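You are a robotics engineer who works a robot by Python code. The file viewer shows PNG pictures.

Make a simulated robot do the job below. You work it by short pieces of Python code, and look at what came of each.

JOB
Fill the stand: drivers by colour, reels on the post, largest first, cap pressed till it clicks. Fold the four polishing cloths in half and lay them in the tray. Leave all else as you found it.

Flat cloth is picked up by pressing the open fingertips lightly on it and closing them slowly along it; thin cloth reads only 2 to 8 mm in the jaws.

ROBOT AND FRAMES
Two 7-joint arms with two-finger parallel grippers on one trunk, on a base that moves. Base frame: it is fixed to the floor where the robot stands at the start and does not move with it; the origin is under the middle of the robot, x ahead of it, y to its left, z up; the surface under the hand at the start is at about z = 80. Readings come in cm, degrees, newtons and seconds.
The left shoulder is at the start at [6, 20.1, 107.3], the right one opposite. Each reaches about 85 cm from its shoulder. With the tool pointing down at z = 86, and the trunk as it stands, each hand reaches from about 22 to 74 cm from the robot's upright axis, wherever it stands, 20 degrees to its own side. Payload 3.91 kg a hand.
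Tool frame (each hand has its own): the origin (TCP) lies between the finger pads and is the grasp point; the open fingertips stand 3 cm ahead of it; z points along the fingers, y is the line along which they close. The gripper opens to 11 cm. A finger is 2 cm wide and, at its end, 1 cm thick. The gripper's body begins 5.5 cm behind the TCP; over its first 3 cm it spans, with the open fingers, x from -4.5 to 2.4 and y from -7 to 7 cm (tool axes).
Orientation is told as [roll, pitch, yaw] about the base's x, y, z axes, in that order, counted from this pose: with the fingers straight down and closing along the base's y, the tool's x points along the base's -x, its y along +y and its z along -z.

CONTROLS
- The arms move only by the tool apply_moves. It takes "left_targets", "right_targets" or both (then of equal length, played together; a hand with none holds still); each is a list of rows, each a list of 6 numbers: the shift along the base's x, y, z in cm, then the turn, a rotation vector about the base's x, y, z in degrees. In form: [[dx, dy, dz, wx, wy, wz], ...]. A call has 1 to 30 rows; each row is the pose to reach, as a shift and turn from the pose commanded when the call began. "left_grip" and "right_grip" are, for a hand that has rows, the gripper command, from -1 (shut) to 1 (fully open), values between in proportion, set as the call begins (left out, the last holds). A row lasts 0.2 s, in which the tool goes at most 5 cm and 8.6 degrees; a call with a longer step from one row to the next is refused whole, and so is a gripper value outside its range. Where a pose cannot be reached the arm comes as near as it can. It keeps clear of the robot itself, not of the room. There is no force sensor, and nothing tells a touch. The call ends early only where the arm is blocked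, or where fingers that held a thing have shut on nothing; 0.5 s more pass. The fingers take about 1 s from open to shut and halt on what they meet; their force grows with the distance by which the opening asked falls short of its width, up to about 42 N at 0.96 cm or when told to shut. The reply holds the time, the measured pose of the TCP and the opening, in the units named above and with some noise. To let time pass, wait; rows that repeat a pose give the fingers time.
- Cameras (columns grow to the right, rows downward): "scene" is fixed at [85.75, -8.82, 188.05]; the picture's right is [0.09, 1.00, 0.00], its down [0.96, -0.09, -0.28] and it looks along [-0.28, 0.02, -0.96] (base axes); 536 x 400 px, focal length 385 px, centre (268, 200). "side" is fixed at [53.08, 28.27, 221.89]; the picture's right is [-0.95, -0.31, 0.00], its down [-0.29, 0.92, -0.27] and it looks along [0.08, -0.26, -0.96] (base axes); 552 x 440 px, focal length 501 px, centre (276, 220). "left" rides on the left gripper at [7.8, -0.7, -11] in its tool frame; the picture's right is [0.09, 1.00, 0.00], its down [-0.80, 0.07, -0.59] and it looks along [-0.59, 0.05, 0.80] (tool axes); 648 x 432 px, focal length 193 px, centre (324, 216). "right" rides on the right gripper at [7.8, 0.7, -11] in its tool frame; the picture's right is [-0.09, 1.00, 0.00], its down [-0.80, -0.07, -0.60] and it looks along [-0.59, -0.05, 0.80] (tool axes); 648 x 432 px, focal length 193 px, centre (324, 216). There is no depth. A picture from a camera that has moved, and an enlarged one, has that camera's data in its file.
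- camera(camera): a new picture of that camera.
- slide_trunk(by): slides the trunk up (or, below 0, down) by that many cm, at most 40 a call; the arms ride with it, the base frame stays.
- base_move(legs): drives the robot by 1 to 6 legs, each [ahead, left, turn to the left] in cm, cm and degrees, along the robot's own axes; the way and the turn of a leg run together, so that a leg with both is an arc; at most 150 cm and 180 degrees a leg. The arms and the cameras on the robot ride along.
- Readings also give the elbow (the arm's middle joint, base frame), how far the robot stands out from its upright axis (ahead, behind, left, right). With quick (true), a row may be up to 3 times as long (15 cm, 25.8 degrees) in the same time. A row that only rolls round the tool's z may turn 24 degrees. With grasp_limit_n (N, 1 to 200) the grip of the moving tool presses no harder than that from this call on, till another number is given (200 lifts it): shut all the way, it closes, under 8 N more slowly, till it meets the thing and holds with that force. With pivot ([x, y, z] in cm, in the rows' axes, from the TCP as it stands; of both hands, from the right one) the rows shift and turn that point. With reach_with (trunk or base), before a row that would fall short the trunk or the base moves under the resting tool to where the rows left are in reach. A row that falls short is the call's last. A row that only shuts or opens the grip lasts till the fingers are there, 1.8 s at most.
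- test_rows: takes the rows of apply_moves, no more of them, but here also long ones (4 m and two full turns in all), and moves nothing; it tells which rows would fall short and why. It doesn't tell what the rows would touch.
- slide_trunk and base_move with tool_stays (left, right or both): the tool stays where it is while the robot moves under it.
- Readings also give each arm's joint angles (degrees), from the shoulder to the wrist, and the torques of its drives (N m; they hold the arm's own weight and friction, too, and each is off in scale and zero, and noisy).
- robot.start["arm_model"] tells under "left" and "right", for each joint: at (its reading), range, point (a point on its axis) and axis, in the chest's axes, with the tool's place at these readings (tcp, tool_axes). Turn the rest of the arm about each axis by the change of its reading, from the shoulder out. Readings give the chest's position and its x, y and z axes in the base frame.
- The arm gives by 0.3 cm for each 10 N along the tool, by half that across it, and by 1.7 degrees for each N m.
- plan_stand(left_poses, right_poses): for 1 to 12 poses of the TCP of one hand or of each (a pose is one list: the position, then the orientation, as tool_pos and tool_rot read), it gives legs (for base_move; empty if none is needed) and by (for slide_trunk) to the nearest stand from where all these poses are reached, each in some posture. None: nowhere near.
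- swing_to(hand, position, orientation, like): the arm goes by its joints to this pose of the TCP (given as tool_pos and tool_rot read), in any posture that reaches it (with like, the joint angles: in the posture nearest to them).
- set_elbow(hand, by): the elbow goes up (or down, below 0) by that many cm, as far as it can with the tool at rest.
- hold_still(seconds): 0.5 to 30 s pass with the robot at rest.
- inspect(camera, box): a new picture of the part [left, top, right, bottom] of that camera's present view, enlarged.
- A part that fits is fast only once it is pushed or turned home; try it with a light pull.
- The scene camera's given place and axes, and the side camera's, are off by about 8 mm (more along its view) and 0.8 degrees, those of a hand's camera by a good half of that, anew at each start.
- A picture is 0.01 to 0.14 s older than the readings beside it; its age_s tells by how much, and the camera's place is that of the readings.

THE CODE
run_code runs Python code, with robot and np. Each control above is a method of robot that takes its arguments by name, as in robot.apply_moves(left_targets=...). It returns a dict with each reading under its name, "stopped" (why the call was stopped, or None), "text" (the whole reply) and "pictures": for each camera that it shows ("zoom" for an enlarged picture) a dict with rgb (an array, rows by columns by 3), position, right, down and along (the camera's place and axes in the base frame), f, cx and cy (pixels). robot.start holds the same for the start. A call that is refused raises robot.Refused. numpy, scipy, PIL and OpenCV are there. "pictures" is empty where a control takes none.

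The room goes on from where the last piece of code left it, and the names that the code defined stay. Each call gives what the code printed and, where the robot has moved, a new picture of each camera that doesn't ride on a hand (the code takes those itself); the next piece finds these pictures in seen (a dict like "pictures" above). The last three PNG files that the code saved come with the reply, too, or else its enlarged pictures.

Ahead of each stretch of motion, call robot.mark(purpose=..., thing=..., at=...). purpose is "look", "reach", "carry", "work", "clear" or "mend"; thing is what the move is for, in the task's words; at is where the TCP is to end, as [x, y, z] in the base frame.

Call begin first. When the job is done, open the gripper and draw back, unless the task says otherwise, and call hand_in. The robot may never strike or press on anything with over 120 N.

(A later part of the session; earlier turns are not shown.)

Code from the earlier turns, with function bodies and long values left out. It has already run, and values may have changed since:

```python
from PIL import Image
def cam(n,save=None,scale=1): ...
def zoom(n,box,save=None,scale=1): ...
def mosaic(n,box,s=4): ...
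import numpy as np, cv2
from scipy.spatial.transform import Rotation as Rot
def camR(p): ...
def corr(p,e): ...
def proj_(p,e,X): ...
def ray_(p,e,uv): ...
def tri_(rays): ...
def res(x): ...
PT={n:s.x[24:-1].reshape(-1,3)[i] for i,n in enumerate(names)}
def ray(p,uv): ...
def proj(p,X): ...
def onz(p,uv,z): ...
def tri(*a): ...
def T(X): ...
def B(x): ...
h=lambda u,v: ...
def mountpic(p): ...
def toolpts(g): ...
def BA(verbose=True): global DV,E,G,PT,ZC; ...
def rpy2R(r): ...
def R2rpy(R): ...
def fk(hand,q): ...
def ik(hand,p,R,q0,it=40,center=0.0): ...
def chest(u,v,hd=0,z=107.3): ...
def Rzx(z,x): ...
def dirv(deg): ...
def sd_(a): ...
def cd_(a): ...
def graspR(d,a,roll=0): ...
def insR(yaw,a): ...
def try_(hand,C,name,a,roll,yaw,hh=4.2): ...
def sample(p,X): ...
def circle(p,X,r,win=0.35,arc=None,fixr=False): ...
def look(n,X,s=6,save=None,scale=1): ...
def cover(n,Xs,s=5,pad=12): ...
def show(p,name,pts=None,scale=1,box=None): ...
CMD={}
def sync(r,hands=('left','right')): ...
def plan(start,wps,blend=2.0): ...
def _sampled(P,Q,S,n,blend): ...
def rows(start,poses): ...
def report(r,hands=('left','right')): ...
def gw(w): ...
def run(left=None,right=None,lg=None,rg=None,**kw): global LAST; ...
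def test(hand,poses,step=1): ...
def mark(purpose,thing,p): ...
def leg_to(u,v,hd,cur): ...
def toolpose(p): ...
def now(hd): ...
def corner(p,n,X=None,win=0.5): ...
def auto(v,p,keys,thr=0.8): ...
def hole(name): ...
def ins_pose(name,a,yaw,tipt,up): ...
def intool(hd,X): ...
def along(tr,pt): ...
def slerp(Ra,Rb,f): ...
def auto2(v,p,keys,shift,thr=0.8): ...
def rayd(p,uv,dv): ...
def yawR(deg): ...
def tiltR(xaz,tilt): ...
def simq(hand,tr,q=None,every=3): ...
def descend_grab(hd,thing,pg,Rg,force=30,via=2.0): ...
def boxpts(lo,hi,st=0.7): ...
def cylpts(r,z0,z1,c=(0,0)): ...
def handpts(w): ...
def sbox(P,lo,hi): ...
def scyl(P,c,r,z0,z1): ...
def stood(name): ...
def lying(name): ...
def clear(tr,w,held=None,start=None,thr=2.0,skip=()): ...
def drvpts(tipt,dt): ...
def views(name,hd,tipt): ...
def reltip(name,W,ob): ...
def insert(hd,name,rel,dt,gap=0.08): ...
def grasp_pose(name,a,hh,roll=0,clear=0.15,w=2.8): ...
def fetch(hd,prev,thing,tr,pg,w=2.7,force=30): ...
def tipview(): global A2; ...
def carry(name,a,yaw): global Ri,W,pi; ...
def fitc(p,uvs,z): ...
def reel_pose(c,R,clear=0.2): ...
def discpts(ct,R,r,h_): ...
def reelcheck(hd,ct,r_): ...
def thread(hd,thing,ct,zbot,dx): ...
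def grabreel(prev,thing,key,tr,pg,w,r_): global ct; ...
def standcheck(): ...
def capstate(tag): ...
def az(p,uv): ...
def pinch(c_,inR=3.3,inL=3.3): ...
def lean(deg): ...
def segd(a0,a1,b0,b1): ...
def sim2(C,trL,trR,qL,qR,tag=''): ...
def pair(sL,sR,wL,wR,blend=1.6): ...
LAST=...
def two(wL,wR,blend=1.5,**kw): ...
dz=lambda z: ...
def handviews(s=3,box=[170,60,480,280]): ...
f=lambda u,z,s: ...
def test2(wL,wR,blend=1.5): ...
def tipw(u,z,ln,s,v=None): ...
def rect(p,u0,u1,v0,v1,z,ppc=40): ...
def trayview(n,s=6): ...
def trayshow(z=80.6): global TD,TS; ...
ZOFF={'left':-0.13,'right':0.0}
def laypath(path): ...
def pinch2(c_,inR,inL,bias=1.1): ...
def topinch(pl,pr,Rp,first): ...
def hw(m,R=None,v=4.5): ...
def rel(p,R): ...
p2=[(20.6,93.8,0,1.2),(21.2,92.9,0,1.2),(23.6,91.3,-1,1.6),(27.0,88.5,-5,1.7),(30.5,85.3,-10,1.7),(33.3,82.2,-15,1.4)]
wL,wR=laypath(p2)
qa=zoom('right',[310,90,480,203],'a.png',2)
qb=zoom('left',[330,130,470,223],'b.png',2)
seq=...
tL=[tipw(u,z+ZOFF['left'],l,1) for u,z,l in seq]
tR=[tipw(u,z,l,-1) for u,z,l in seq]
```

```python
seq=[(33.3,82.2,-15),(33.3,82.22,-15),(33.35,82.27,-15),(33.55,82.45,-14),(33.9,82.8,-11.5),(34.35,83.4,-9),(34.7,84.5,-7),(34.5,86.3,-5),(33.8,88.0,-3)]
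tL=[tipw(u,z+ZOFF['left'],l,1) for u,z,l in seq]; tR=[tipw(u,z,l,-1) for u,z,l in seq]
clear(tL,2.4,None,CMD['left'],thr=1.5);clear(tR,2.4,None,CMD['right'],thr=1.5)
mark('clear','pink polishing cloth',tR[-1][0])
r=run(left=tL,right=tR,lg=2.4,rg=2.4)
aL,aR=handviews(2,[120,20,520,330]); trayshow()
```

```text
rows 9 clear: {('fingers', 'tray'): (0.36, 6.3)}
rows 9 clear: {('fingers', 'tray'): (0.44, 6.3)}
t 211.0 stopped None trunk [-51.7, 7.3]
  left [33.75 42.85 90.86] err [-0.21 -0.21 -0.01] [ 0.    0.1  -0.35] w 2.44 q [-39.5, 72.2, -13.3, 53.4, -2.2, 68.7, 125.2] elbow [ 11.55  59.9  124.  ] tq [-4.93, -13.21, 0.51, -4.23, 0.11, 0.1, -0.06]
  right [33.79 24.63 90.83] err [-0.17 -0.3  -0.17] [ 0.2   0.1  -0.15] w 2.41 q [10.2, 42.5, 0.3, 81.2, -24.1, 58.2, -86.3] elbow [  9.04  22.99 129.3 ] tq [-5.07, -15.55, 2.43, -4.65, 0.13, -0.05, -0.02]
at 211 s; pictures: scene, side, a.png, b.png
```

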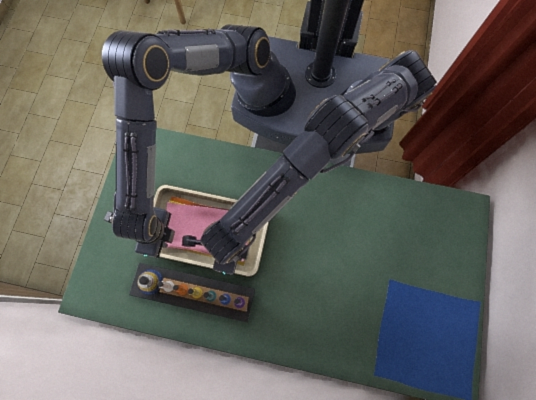

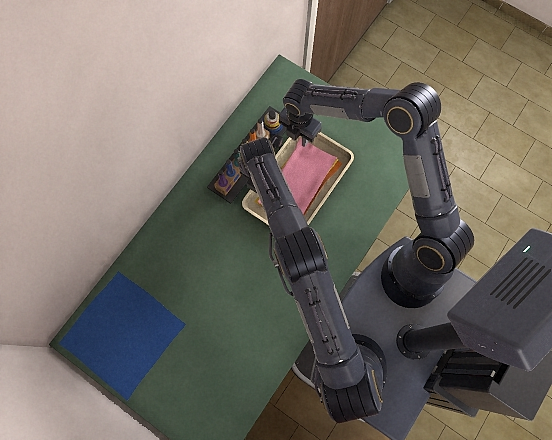

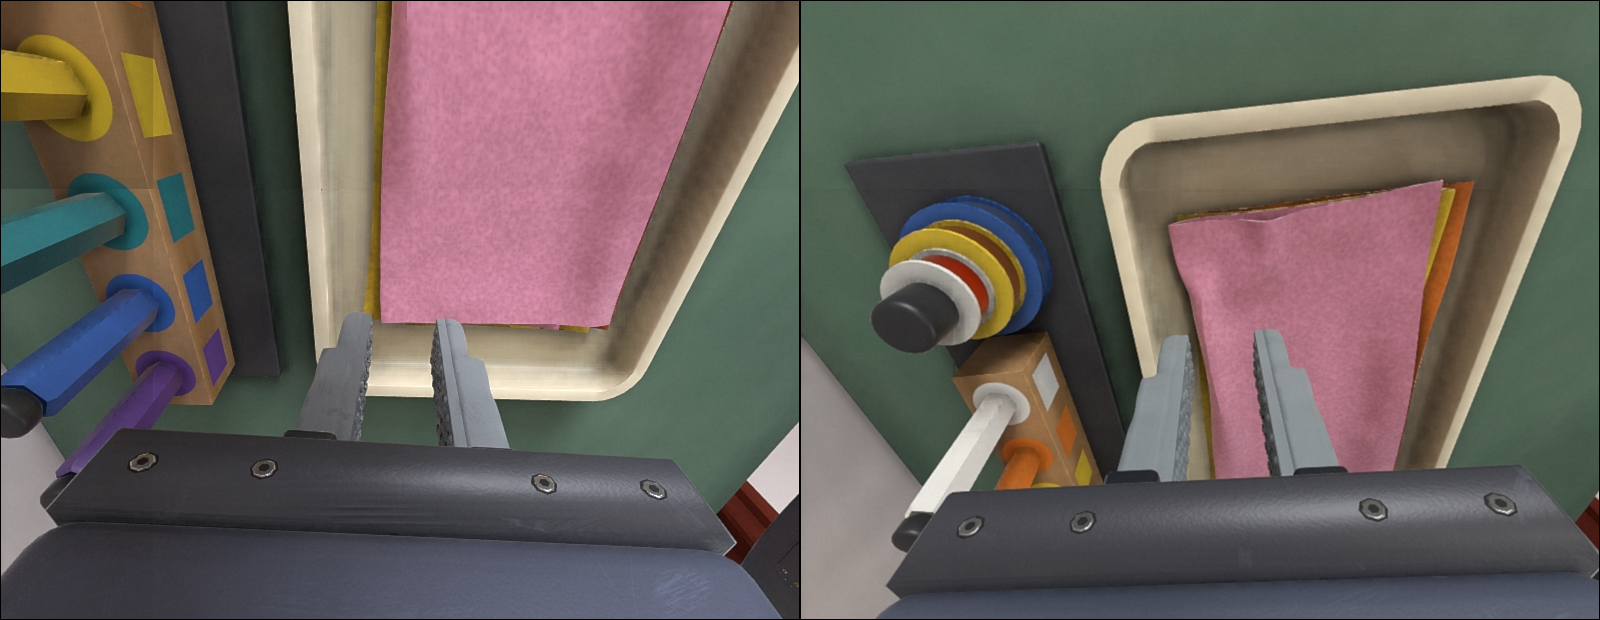

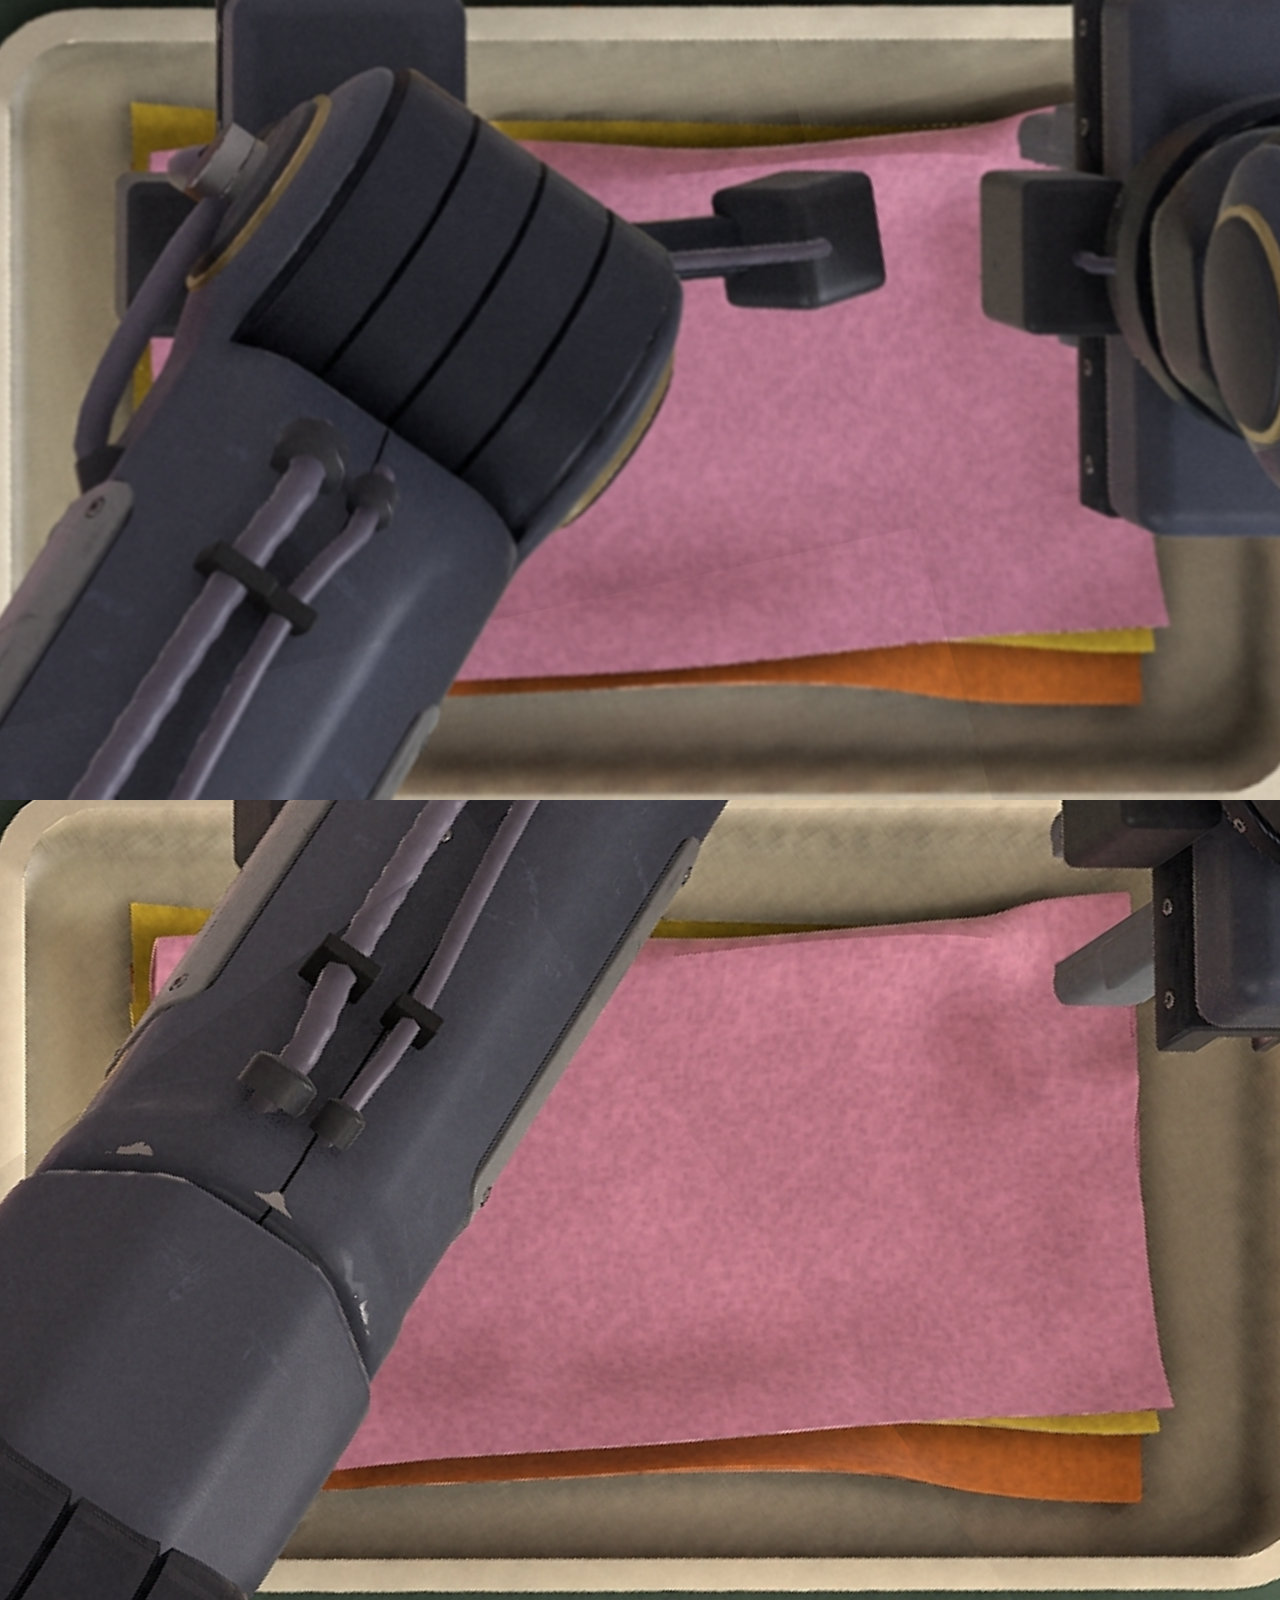

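```python
print(LAST['text'])
qa2=zoom('right',[280,90,450,203],'a.png',2); qa2['name']='right'
qb2=zoom('left',[300,130,440,223],'b.png',2); qb2['name']='left'
```

```text
t: 211.0
left_tool_pos: [70.2, -15.85, 90.86]
left_tool_rot: [3.1, 0.0, 72.8]
left_gripper_width: 2.44
left_joint angles: [-39.5, 72.2, -13.3, 53.4, -2.2, 68.7, 125.2]
left_joint torques: [-4.93, -13.21, 0.51, -4.23, 0.11, 0.1, -0.06]
left_elbow: [53.9, 6.9, 124.0]
right_tool_pos: [64.96, -33.3, 90.83]
right_tool_rot: [3.1, -0.2, 73.0]
right_gripper_width: 2.41
right_joint angles: [10.2, 42.5, 0.3, 81.2, -24.1, 58.2, -86.3]
right_joint torques: [-5.07, -15.55, 2.43, -4.65, 0.13, -0.05, -0.02]
right_elbow: [40.8, -27.7, 129.3]
left joints allow a turn about the tool's z of: [320.0, -60.0]
right joints allow a turn about the tool's z of: [300.0, -100.0]
trunk travel left (down, up): [-51.7, 7.3]
robot x, y, heading: [22.94, 11.45, -16.9]
stands out: [60.0, 29.0, 30.0, 41.0]
chest position: [23.32, 11.47, 107.26]
chest axes: [[0.9561, -0.293, -0.0024], [0.293, 0.9561, 0.0012], [0.0019, -0.0018, 1.0]]
at 211 s; pictures: a.png, b.png
```

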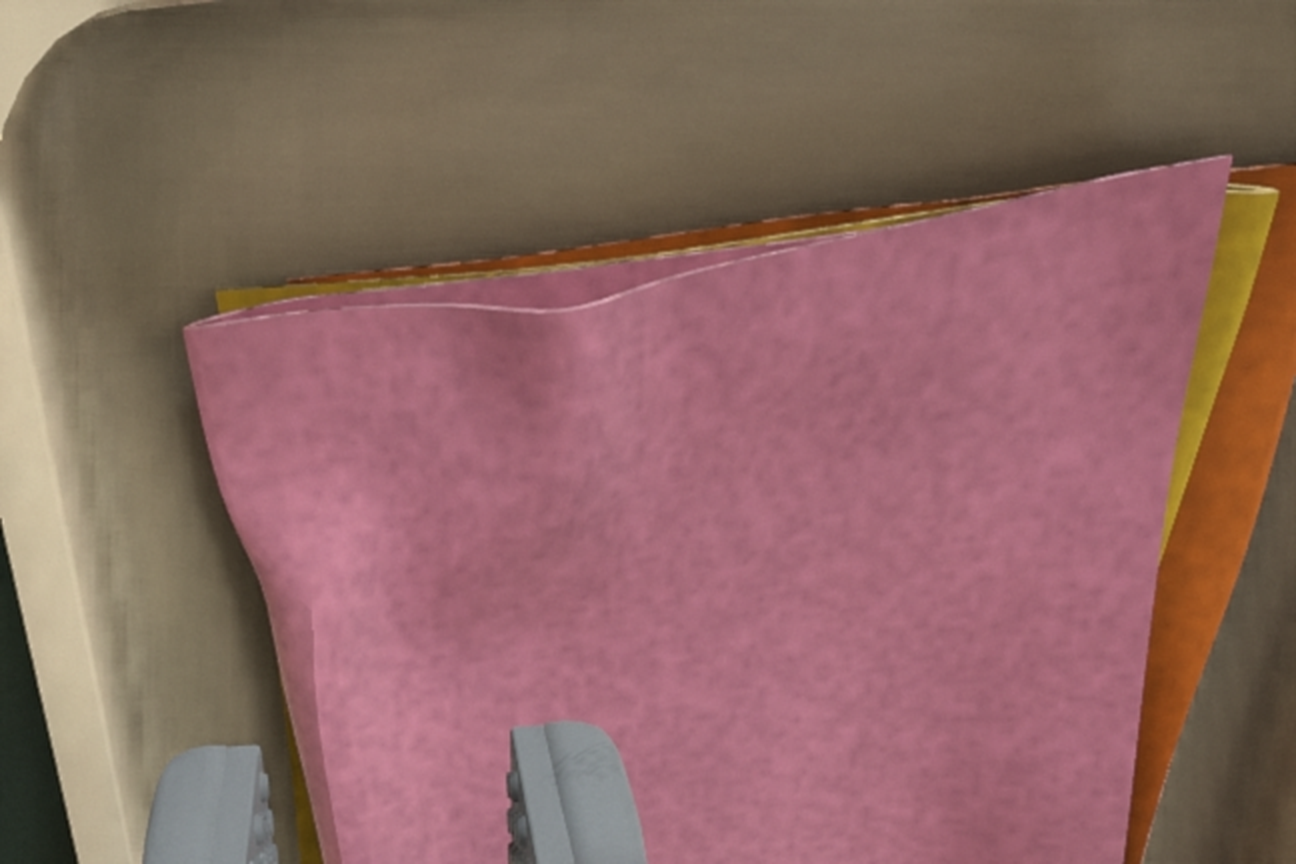

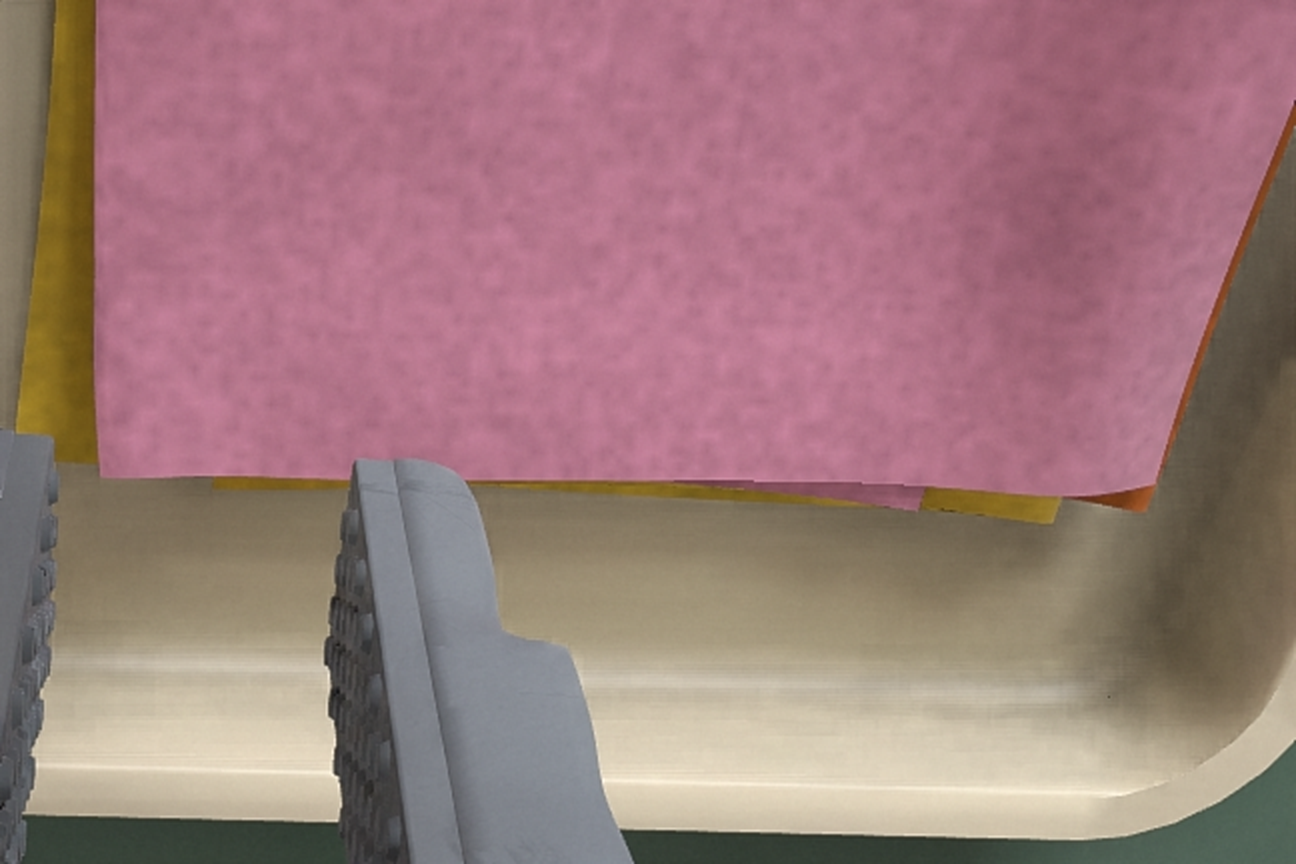

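```python
print('bottom',T(tri((qb,np.array((705,669))/2),(qb2,np.array((918,511))/2))),'top',T(tri((qb,np.array((935,622))/2),(qb2,np.array((1160,484))/2))),'fold',T(onz(qb2,np.array((100,478))/2,81.2)))
cur=LAST['robot x, y, heading']; print(T([cur[0],cur[1],0]),cur[2]+16.85)
pl,pr,Rp=pinch2('B',3.0,4.2); print(pl,pr,Rp)
def ride(pose,b0,b1):
    Rz=Rot.from_euler('z',b1[2]-b0[2],degrees=True).as_matrix()
    return (Rz@(pose[0]-[b0[0],b0[1],0])+[b1[0],b1[1],0],Rz@pose[1])
b0=np.r_[T([cur[0],cur[1],0])[:2],cur[2]+16.85]; b1=np.array([-18.5,71,13])
for hd in('left','right'):
    tr=[ride(CMD[hd],b0,b0+(b1-b0)*f) for f in np.linspace(0,1,15)]
    print(hd,tr[-1][0]); clear(tr,2.4,None,None,thr=5,skip=('chest',))
def R2rpy(R): return None
print(leg_to(-18.5,71,13,cur))
```

```text
bottom [23.82 45.23 81.7 ] top [20.65 44.88 81.51] fold [34.35 45.53 81.2 ]
[-19.4   55.28   0.  ] -0.04999999999999716
[ 44.49 105.99  83.  ] [44.01 88.16 83.  ] [[-0.03 -1.    0.  ]
 [-1.    0.03  0.  ]
 [ 0.    0.   -1.  ]]
left [36.23 71.15 90.87]
rows 15 clear: {('fingers', 'tray'): (4.75, 0.3), ('body', 'blue'): (4.66, 1.7), ('body', 'purple'): (4.28, 3.3)}
right [40.33 53.48 91.  ]
rows 15 clear: {('fingers', 'tray'): (4.88, 0.3), ('body', 'white'): (3.81, 3), ('body', 'orange'): (3.26, 4.7), ('body', 'yellow'): (2.9, 6.3), ('body', 'teal'): (2.78, 8), ('fingers', 'yellow'): (4.22, 6.3), ('fingers', 'teal'): (3.4, 8), ('body', 'blue'): (2.78, 8.7), ('fingers', 'block'): (3.33, 12.3), ('fingers', 'blue'): (2.63, 9.7), ('body', 'purple'): (2.78, 9.7), ('fingers', 'purple'): (1.91, 11.3)}
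[2.6695591831400796, 15.551319736995135, 13.049999999999997]
at 211 s; pictures: none, as the robot has not moved
```

```python
s1=look('scene',B([33,45,81]),6,'a.png',2); s2=look('side',B([33,45,81]),6,'b.png',2)
```

```text
at 211 s; pictures: a.png, b.png
```

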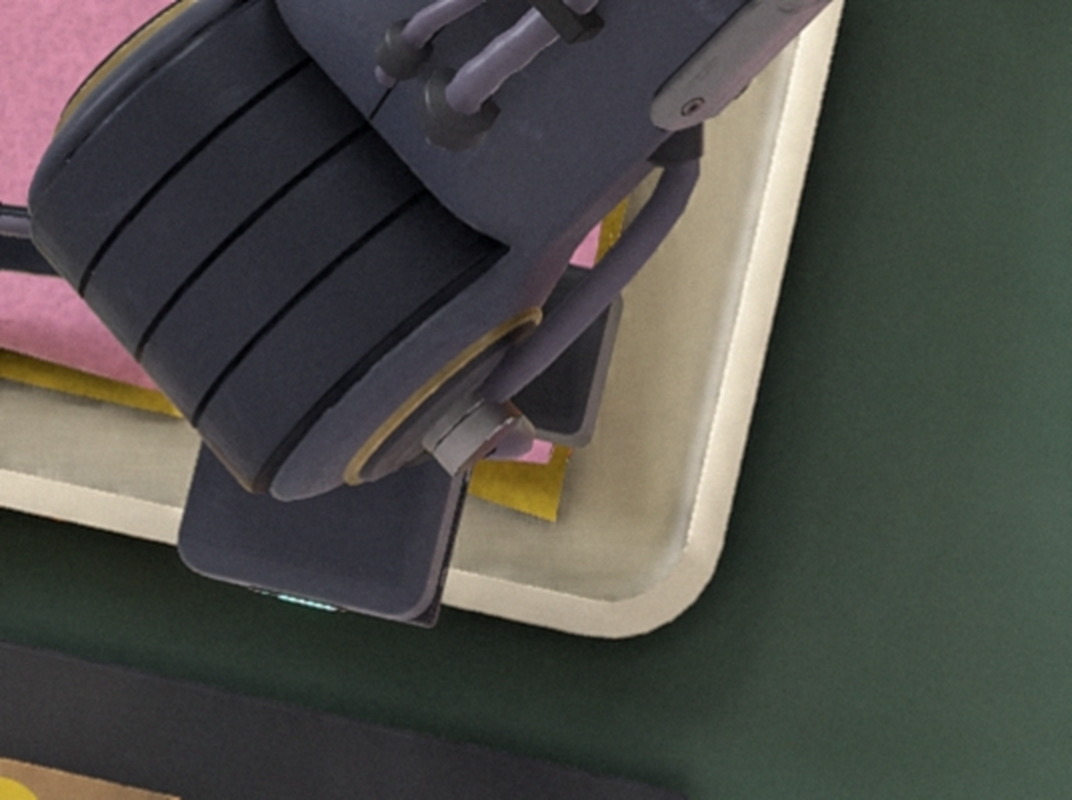

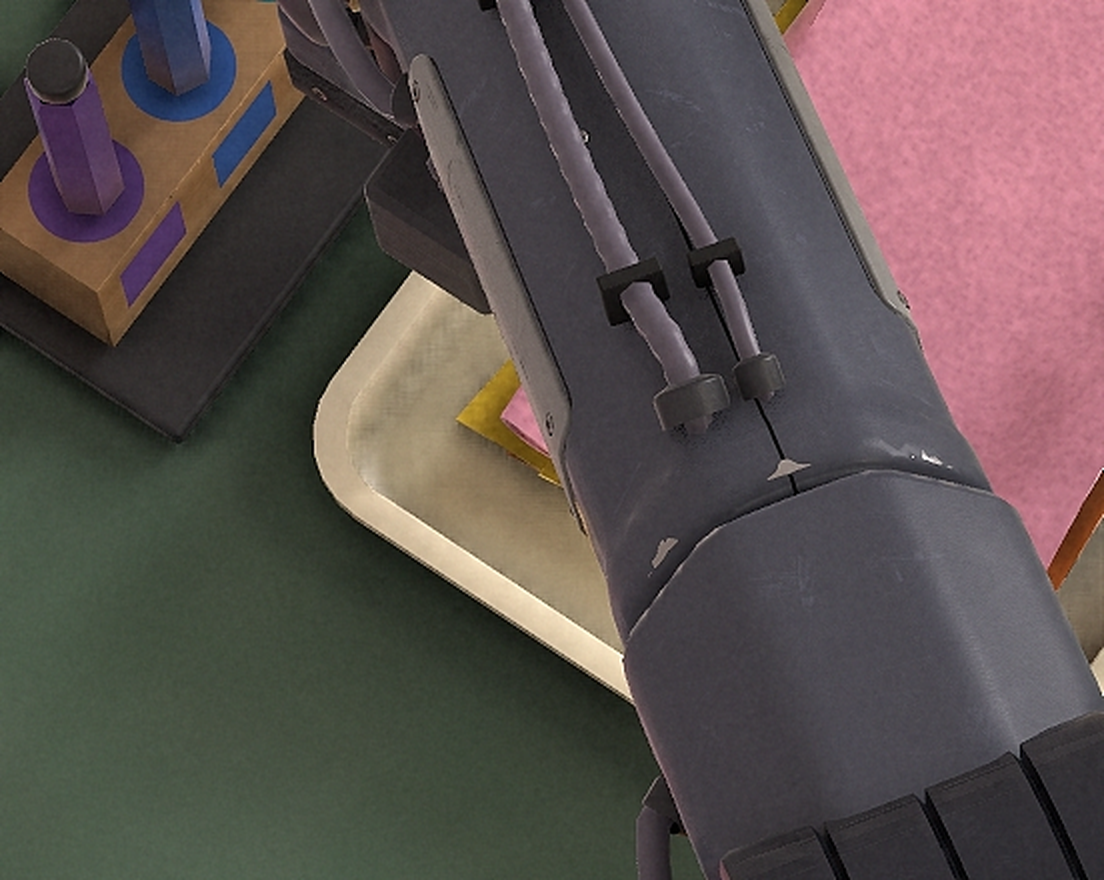

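```python
print('fold',T(tri((s1,np.array((549,464))/2),(s2,np.array((502,415))/2),(qb2,np.array((100,478))/2))), T(tri((s1,np.array((549,464))/2),(s2,np.array((502,415))/2))))
print('yellow corner',T(tri((s1,np.array((555,521))/2),(s2,np.array((457,419))/2))))
def chestC(b): 
    Rz=Rot.from_euler('z',b[2],degrees=True).as_matrix()
    off=T(LAST['chest position'])-[b0[0],b0[1],0]
    return np.array([b[0],b[1],0])+Rz@off, Rz
def simb(b,tL,tR,qL,qR,tag=''):
    C,Rz=chestC(b); mx=-99;md=99;me=0
    for (pl_,Rl),(pr_,Rr_) in zip(tL,tR):
        qL,e1=ik('left',Rz.T@(pl_-C),Rz.T@Rl,qL); qR,e2=ik('right',Rz.T@(pr_-C),Rz.T@Rr_,qR)
        a=fk('left',qL)[2]@Rz.T+C; b_=fk('right',qR)[2]@Rz.T+C
        sa=[(a[1],a[3]),(a[3],a[5]),(a[5],pl_)];sb=[(b_[1],b_[3]),(b_[3],b_[5]),(b_[5],pr_)]
        md=min(md,min(segd(*x,*y) for x in sa for y in sb)); mx=max(mx,a[3][1]); me=max(me,e1,e2)
    print(tag,'L',qL.round(0),a[3].round(0),'%.1f'%np.linalg.norm(a[5]-a[1]),'R',qR.round(0),b_[3].round(0),'%.1f'%np.linalg.norm(b_[5]-b_[1]),'max Lelbow v %.0f gap %.1f err %.2f'%(mx,md,me))
    return qL,qR
for b1 in ([-18.5,71,13],[-18,71,12],[-17.5,72,12]):
    b1=np.array(b1,float)
    sL=ride(CMD['left'],b0,b1); sR=ride(CMD['right'],b0,b1)
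    wL=[(pl+[-2,-7,7],Rp,4.5),(pl+dz(2.5),Rp,3),(pl+dz(0.5),Rp,1.5),(pl+dz(-0.05),Rp,0.4)]
    wR=[(pr+[-2,-7,7],Rp),(pr+dz(2.5),Rp),(pr+dz(0.5),Rp),(pr+dz(0.08),Rp)]
    tL,tR=pair(sL,sR,wL,wR,1.8)
    qL,qR=simb(b1,tL,tR,LAST['left_joint angles'],LAST['right_joint angles'],str(b1))
    up=[((pl+d,Rp),(pr+d,Rp)) for d in (dz(2),dz(5),np.array([-0.3,0,8]),np.array([-0.6,0,11]),np.array([-3,-3,16]))]
    simb(b1,[x[0] for x in up],[x[1] for x in up],qL,qR,'lift')
print(robot.start['text'][:1500])
```

```text
fold [34.34 45.32 81.66] [34.32 45.36 81.82]
yellow corner [35.43 45.72 80.55]
[-18.5  71.   13. ] L [ -2.  81. -12.  27.  -8.  73.  78.] [ 15. 101. 113.] 63.2 R [-19.  86.  -0.  29. -20.  72. -49.] [ 21.  69. 113.] 62.9 max Lelbow v 101 gap 17.5 err 0.01
lift L [-11.  61. -13.  42.  -9.  80.  81.] [ 11.  99. 125.] 60.8 R [-23.  64.   0.  46. -19.  79. -47.] [ 18.  65. 125.] 59.9 max Lelbow v 100 gap 17.5 err 0.00
[-18.  71.  12.] L [ -1.  78. -13.  33.  -8.  70.  78.] [ 16. 101. 114.] 62.4 R [-20.  87.   0.  30. -20.  72. -49.] [ 21.  69. 113.] 62.8 max Lelbow v 101 gap 17.5 err 0.01
lift L [-10.  58. -13.  46.  -9.  78.  81.] [ 11.  99. 126.] 59.9 R [-24.  64.   1.  46. -19.  79. -47.] [ 18.  65. 125.] 59.8 max Lelbow v 101 gap 17.5 err 0.00
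[-17.5  72.   12. ] L [ -3.  76. -13.  37.  -8.  67.  79.] [ 16. 101. 115.] 61.7 R [-19.  84.  -0.  36. -20.  69. -48.] [ 22.  69. 115.] 61.9 max Lelbow v 101 gap 17.6 err 0.01
lift L [-12.  57. -13.  48.  -9.  77.  83.] [ 11. 100. 127.] 59.3 R [-23.  62.   1.  50. -19.  77. -47.] [ 18.  65. 126.] 58.9 max Lelbow v 101 gap 17.6 err 0.00
t: 0.0
left_tool_pos: [44.58, -0.25, 103.34]
left_tool_rot: [0.1, 0.0, 0.0]
left_gripper_width: 10.99
left_joint angles: [-36.4, 37.2, -5.2, 88.8, -15.2, 65.7, 39.7]
left_joint torques: [-3.88, -8.39, 2.26, -3.89, 0.1, 0.04, -0.05]
left_elbow: [22.5, 18.0, 136.8]
right_tool_pos: [38.56, -41.94, 104.85]
right_tool_rot: [0.1, 0.1, 0.1]
right_gripper_width: 10.99
right_joint angles: [24.2, 9.2, 0.6, 97.3, -20.1, 66.5, -16.7]
right_joint torques: [-2.47, -10.03, 1.71, -5.28, 0.05, -0.02, 0.01]
right_elbow: [10.9, -33.7, 137.9]
trunk travel left (down, up): [-51.7, 7.3]
robot x, y, heading: [0.2, -0.05, 0.2]
stands out: [50.0, 29.0, 30.0, 49.0]
chest position: [0.18, -0.1, 107.3]
chest axes: [[1.0, 0.0, -0.0016], [0.0, 1.0, 0.001], [0.0016, -0.001, 1.0]]
at 211 s; pictures: none, as the robot has not moved
```

```python
leg=leg_to(-18.4,71,12.5,cur); print(leg)
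mark('reach','blue polishing cloth',ride(CMD['right'],b0,np.array([-18.4,71,12.5]))[0])
r=robot.base_move(legs=[leg]); LAST=r
cur=r['robot x, y, heading']; b0=np.r_[T([cur[0],cur[1],0])[:2],cur[2]+16.85]; print(b0,r['stopped'])
for hd in('left','right'):
    CMD[hd]=now(hd); print(CMD[hd])
report(r)
trayshow()
```

```text
[2.7008649424531117, 15.549424515129513, 12.549999999999997]
[-18.13  71.32  12.25] None
(array([36.32, 70.07, 90.73]), array([[ 0.21, -0.98, -0.05],
       [-0.98, -0.21, -0.01],
       [ 0.  ,  0.06, -1.  ]]))
(array([40.36, 52.24, 90.83]), array([[ 0.21, -0.98, -0.06],
       [-0.98, -0.21, -0.01],
       [-0.  ,  0.06, -1.  ]]))
t 212.5 stopped None trunk [-51.7, 7.3]
  left [36.36 70.01 90.85] err [ 0.04 -0.05  0.12] [ 0.04  0.05 -0.06] w 2.44 q [-39.5, 72.2, -13.3, 53.4, -2.2, 68.8, 125.3] elbow [ 11.    82.09 124.  ] tq [-4.96, -13.51, 0.18, -4.25, -0.02, 0.11, 0.0]
  right [40.27 52.23 90.79] err [-0.09 -0.   -0.04] [ 0.03  0.04 -0.03] w 2.41 q [10.2, 42.5, 0.3, 81.3, -24.1, 58.2, -86.4] elbow [ 16.44  45.5  129.3 ] tq [-5.25, -14.75, 2.33, -4.97, 0.13, 0.07, 0.01]
at 212 s; pictures: scene, side, b.png
```

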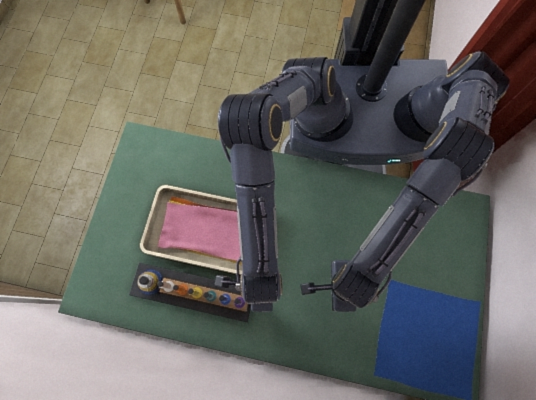

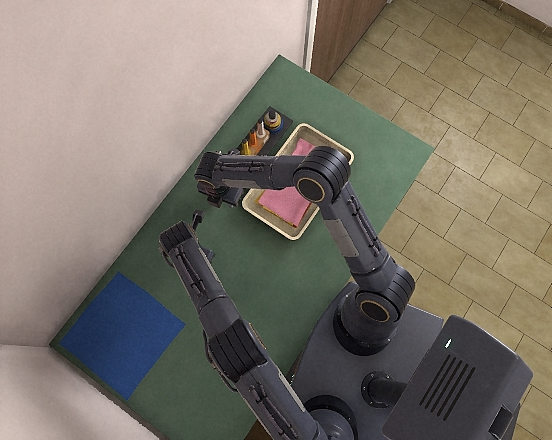

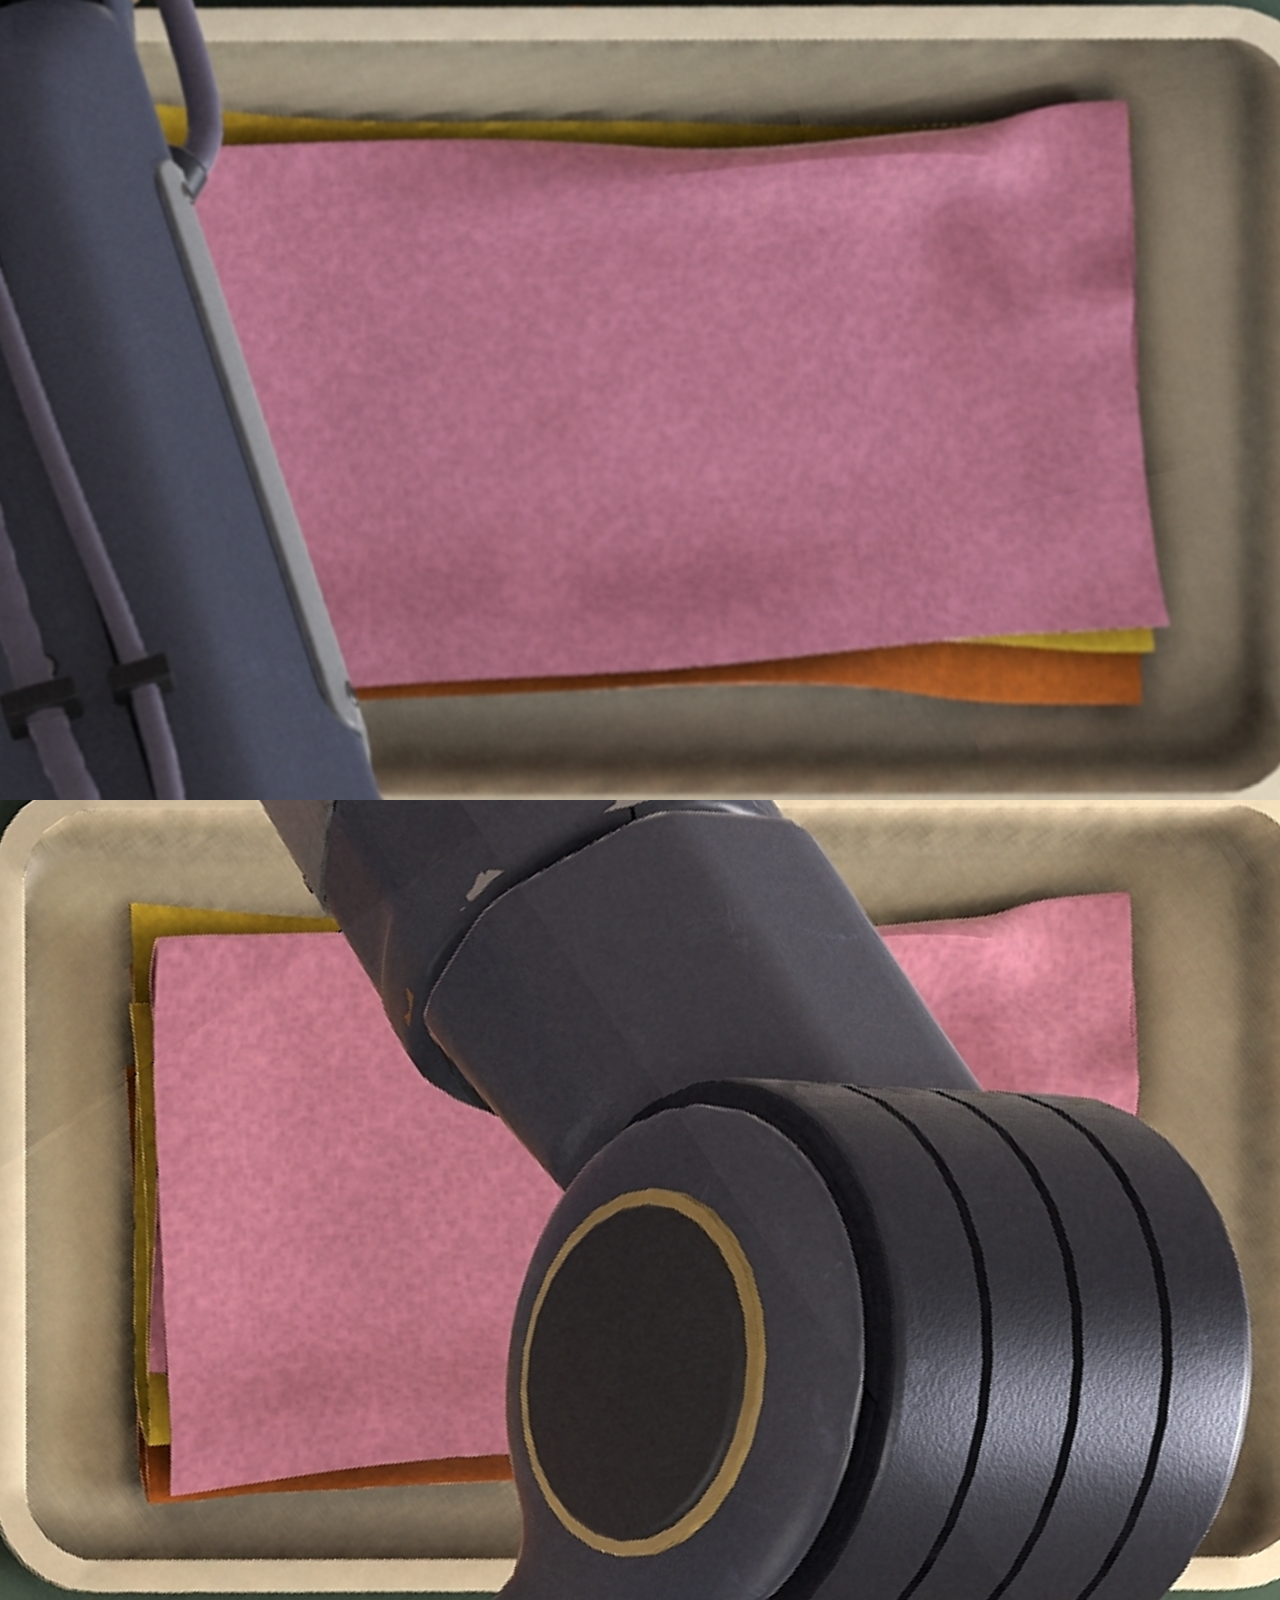

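```python
from PIL import ImageDraw
def overlay(q,pts,scale,save):
    im=Image.fromarray(q['rgb']).resize((q['rgb'].shape[1]*scale,q['rgb'].shape[0]*scale),Image.LANCZOS); d=ImageDraw.Draw(im)
    for uv in proj(q,pts):
        x,y=(np.array(uv))*scale; d.ellipse([x-4,y-4,x+4,y+4],outline=(255,0,0))
    im.save(save)
pts=[B([35.43,45.72,80.55]),B([34.34,45.32,81.7]),B([20.65,44.88,81.5])]+[PT['B%d'%i] for i in(1,2,3,4)]
qL_=look('left',B([33,46,81]),4); overlay(qL_,pts,2,'a.png')
qR_=look('right',B([33,45,81]),4); overlay(qR_,pts,2,'b.png')
qS_=look('scene',B([43,97,80]),3); overlay(qS_,pts,2,'c.png')
```

```text
at 212 s; pictures: a.png, b.png, c.png
```

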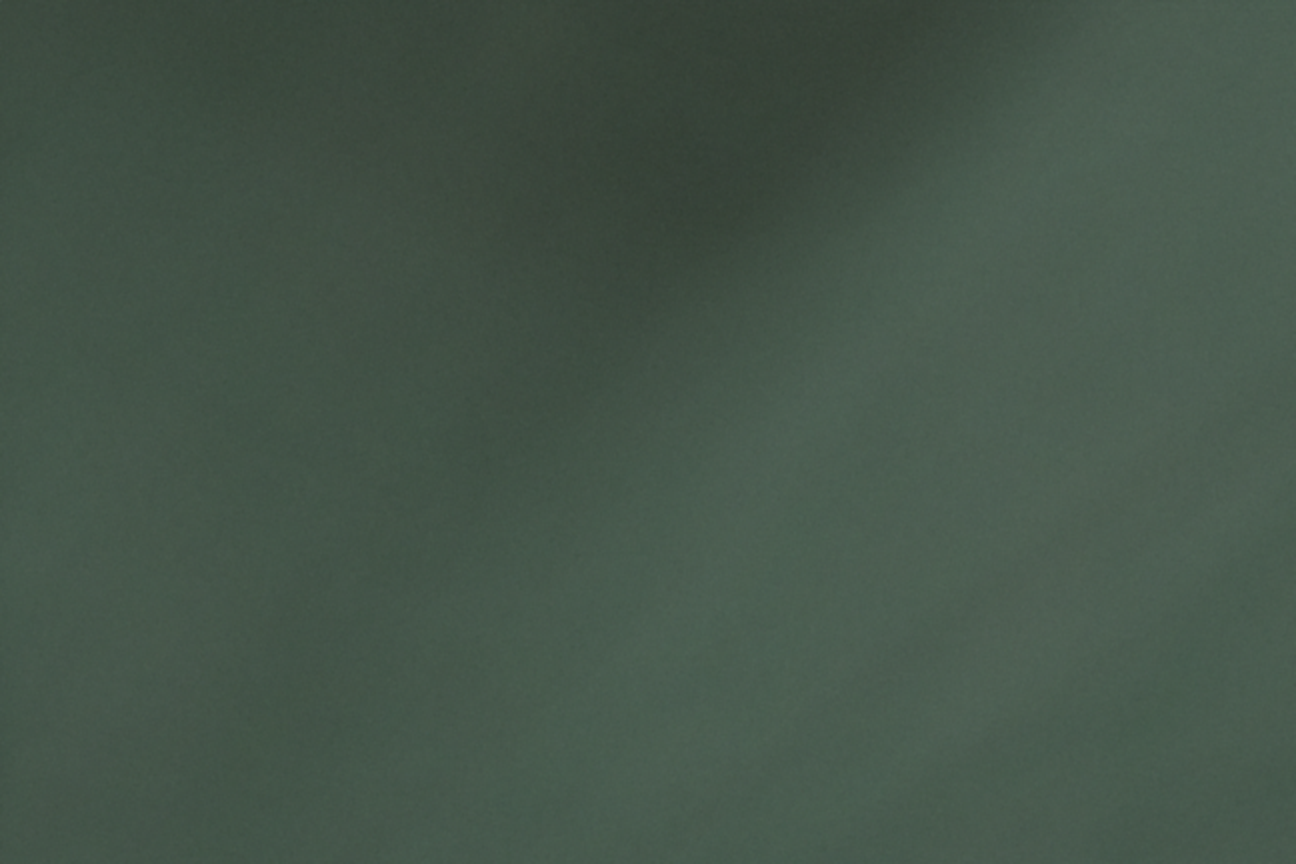

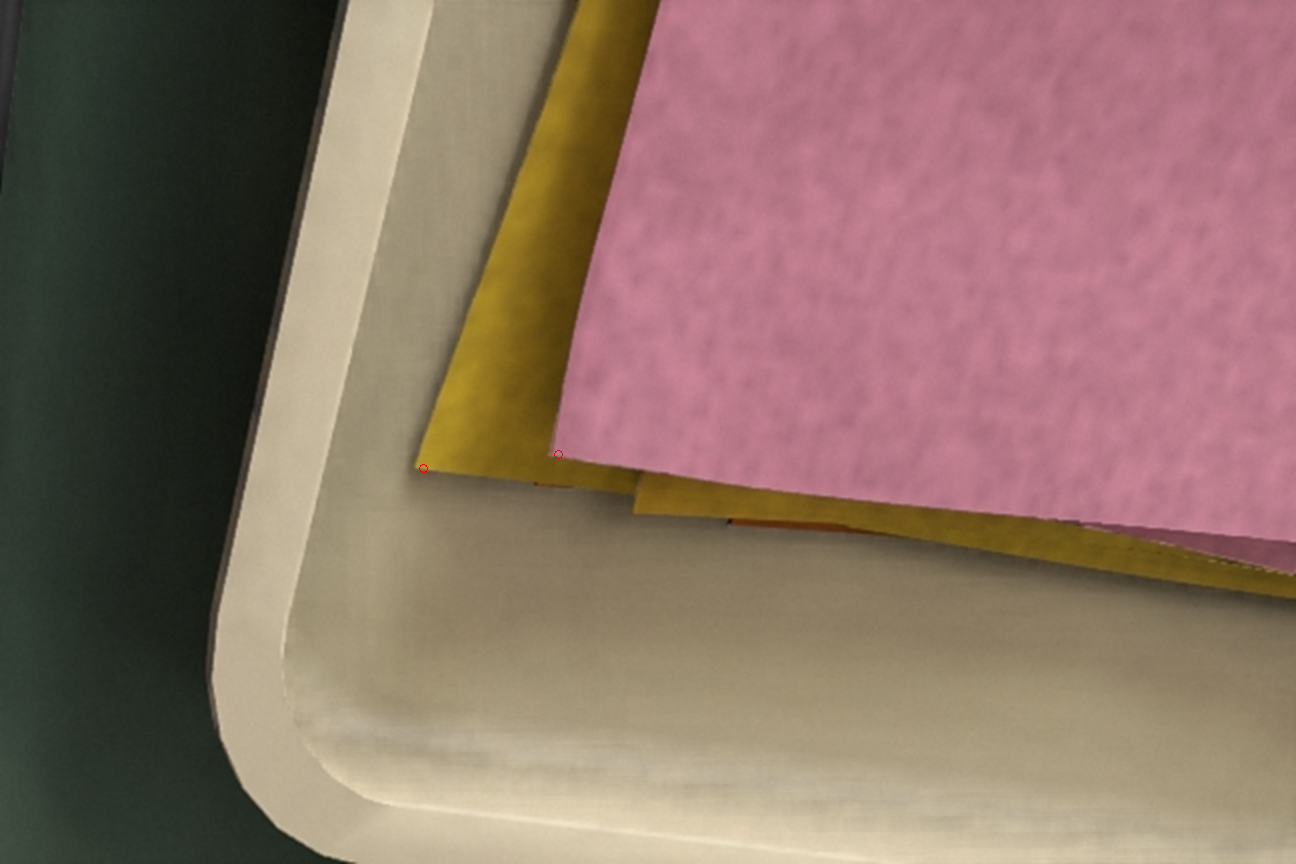

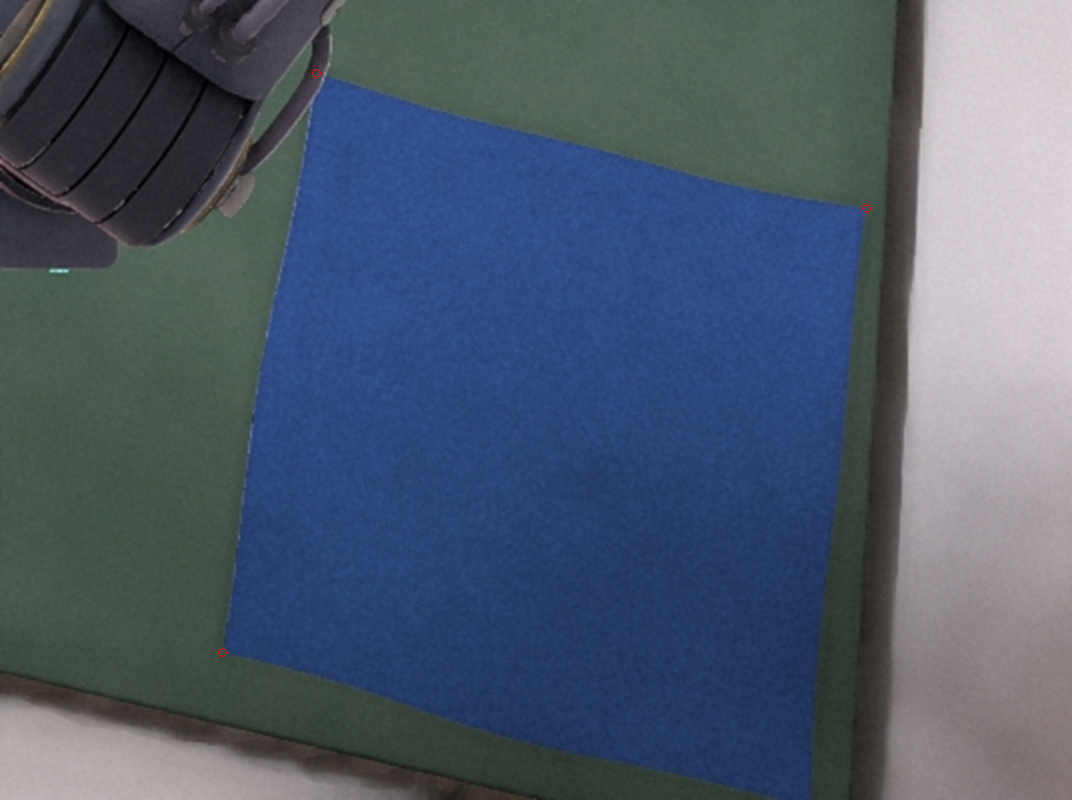

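```python
pl,pr,Rp=pinch2('B',2.8,4.4)
pl=pl-[0,0,0]; 
cl,cr=CMD['left'][0],CMD['right'][0]
wL=[(cl+[0.3,7,0.5],slerp(CMD['left'][1],Rp,0.2),4.0),(pl+[-1.5,-6,6.5],Rp,4.5),(pl+dz(2.5),Rp,3),(pl+dz(0.5),Rp,1.5),(pl+dz(-0.12),Rp,0.4)]
wR=[(cr+[-0.2,7,0.5],slerp(CMD['right'][1],Rp,0.2)),(pr+[-1.5,-6,6.5],Rp),(pr+dz(2.5),Rp),(pr+dz(0.5),Rp),(pr+dz(0.01),Rp)]
tL,tR=pair(CMD['left'],CMD['right'],wL,wR,1.8)
clear(tL,4.3,None,CMD['left'],thr=3,skip=('chest',));clear(tR,4.3,None,CMD['right'],thr=3,skip=('chest',))
_=simb(b0,tL,tR,LAST['left_joint angles'],LAST['right_joint angles'])
if test2(wL,wR,1.8):
    mark('reach','blue polishing cloth',pr)
    r=two(wL,wR,1.8,lg=4.3,rg=4.3)
    aL,aR=handviews()
```

```text
rows 15 clear: {('fingers', 'table'): (-0.08, 15), ('body', 'lwall'): (2.36, 15), ('wrist', 'lwall'): (2.24, 12)}
rows 15 clear: {('fingers', 'table'): (0.05, 15)}
 L [ -2.  78. -13.  32.  -8.  70.  78.] [ 16. 101. 114.] 62.5 R [-20.  86.  -0.  30. -20.  72. -49.] [ 21.  69. 113.] 62.8 max Lelbow v 101 gap 17.5 err 0.01
15 every row is in reach
rows 15 clear: {('fingers', 'table'): (-0.08, 15)}
rows 15 clear: {('fingers', 'table'): (0.05, 15)}
t 215.9 stopped None trunk [-51.7, 7.3]
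  left [ 44.55 106.02  83.12] err [0.06 0.23 0.24] [ 0.    0.   -0.28] w 4.32 q [-2.1, 77.6, -13.7, 32.5, -7.1, 69.9, 77.5] elbow [ 15.46 100.47 114.5 ] tq [-5.95, -13.61, 0.46, -3.49, 0.0, 0.08, -0.14]
  right [43.94 88.24 83.1 ] err [-0.06  0.29  0.09] [-0.1   0.   -0.28] w 4.32 q [-19.9, 85.9, 0.2, 30.5, -20.3, 71.8, -48.4] elbow [ 20.86  69.2  113.5 ] tq [-6.05, -18.99, 0.62, -4.61, 0.09, 0.16, 0.05]
  left true [ 44.53 106.09  83.  ] off [0.04 0.3  0.12] [-0.09 -0.03 -0.28]
  right true [44.02 88.25 83.15] off [0.02 0.29 0.14] [-0.2  -0.06 -0.23]
at 216 s; pictures: scene, side, a.png
```

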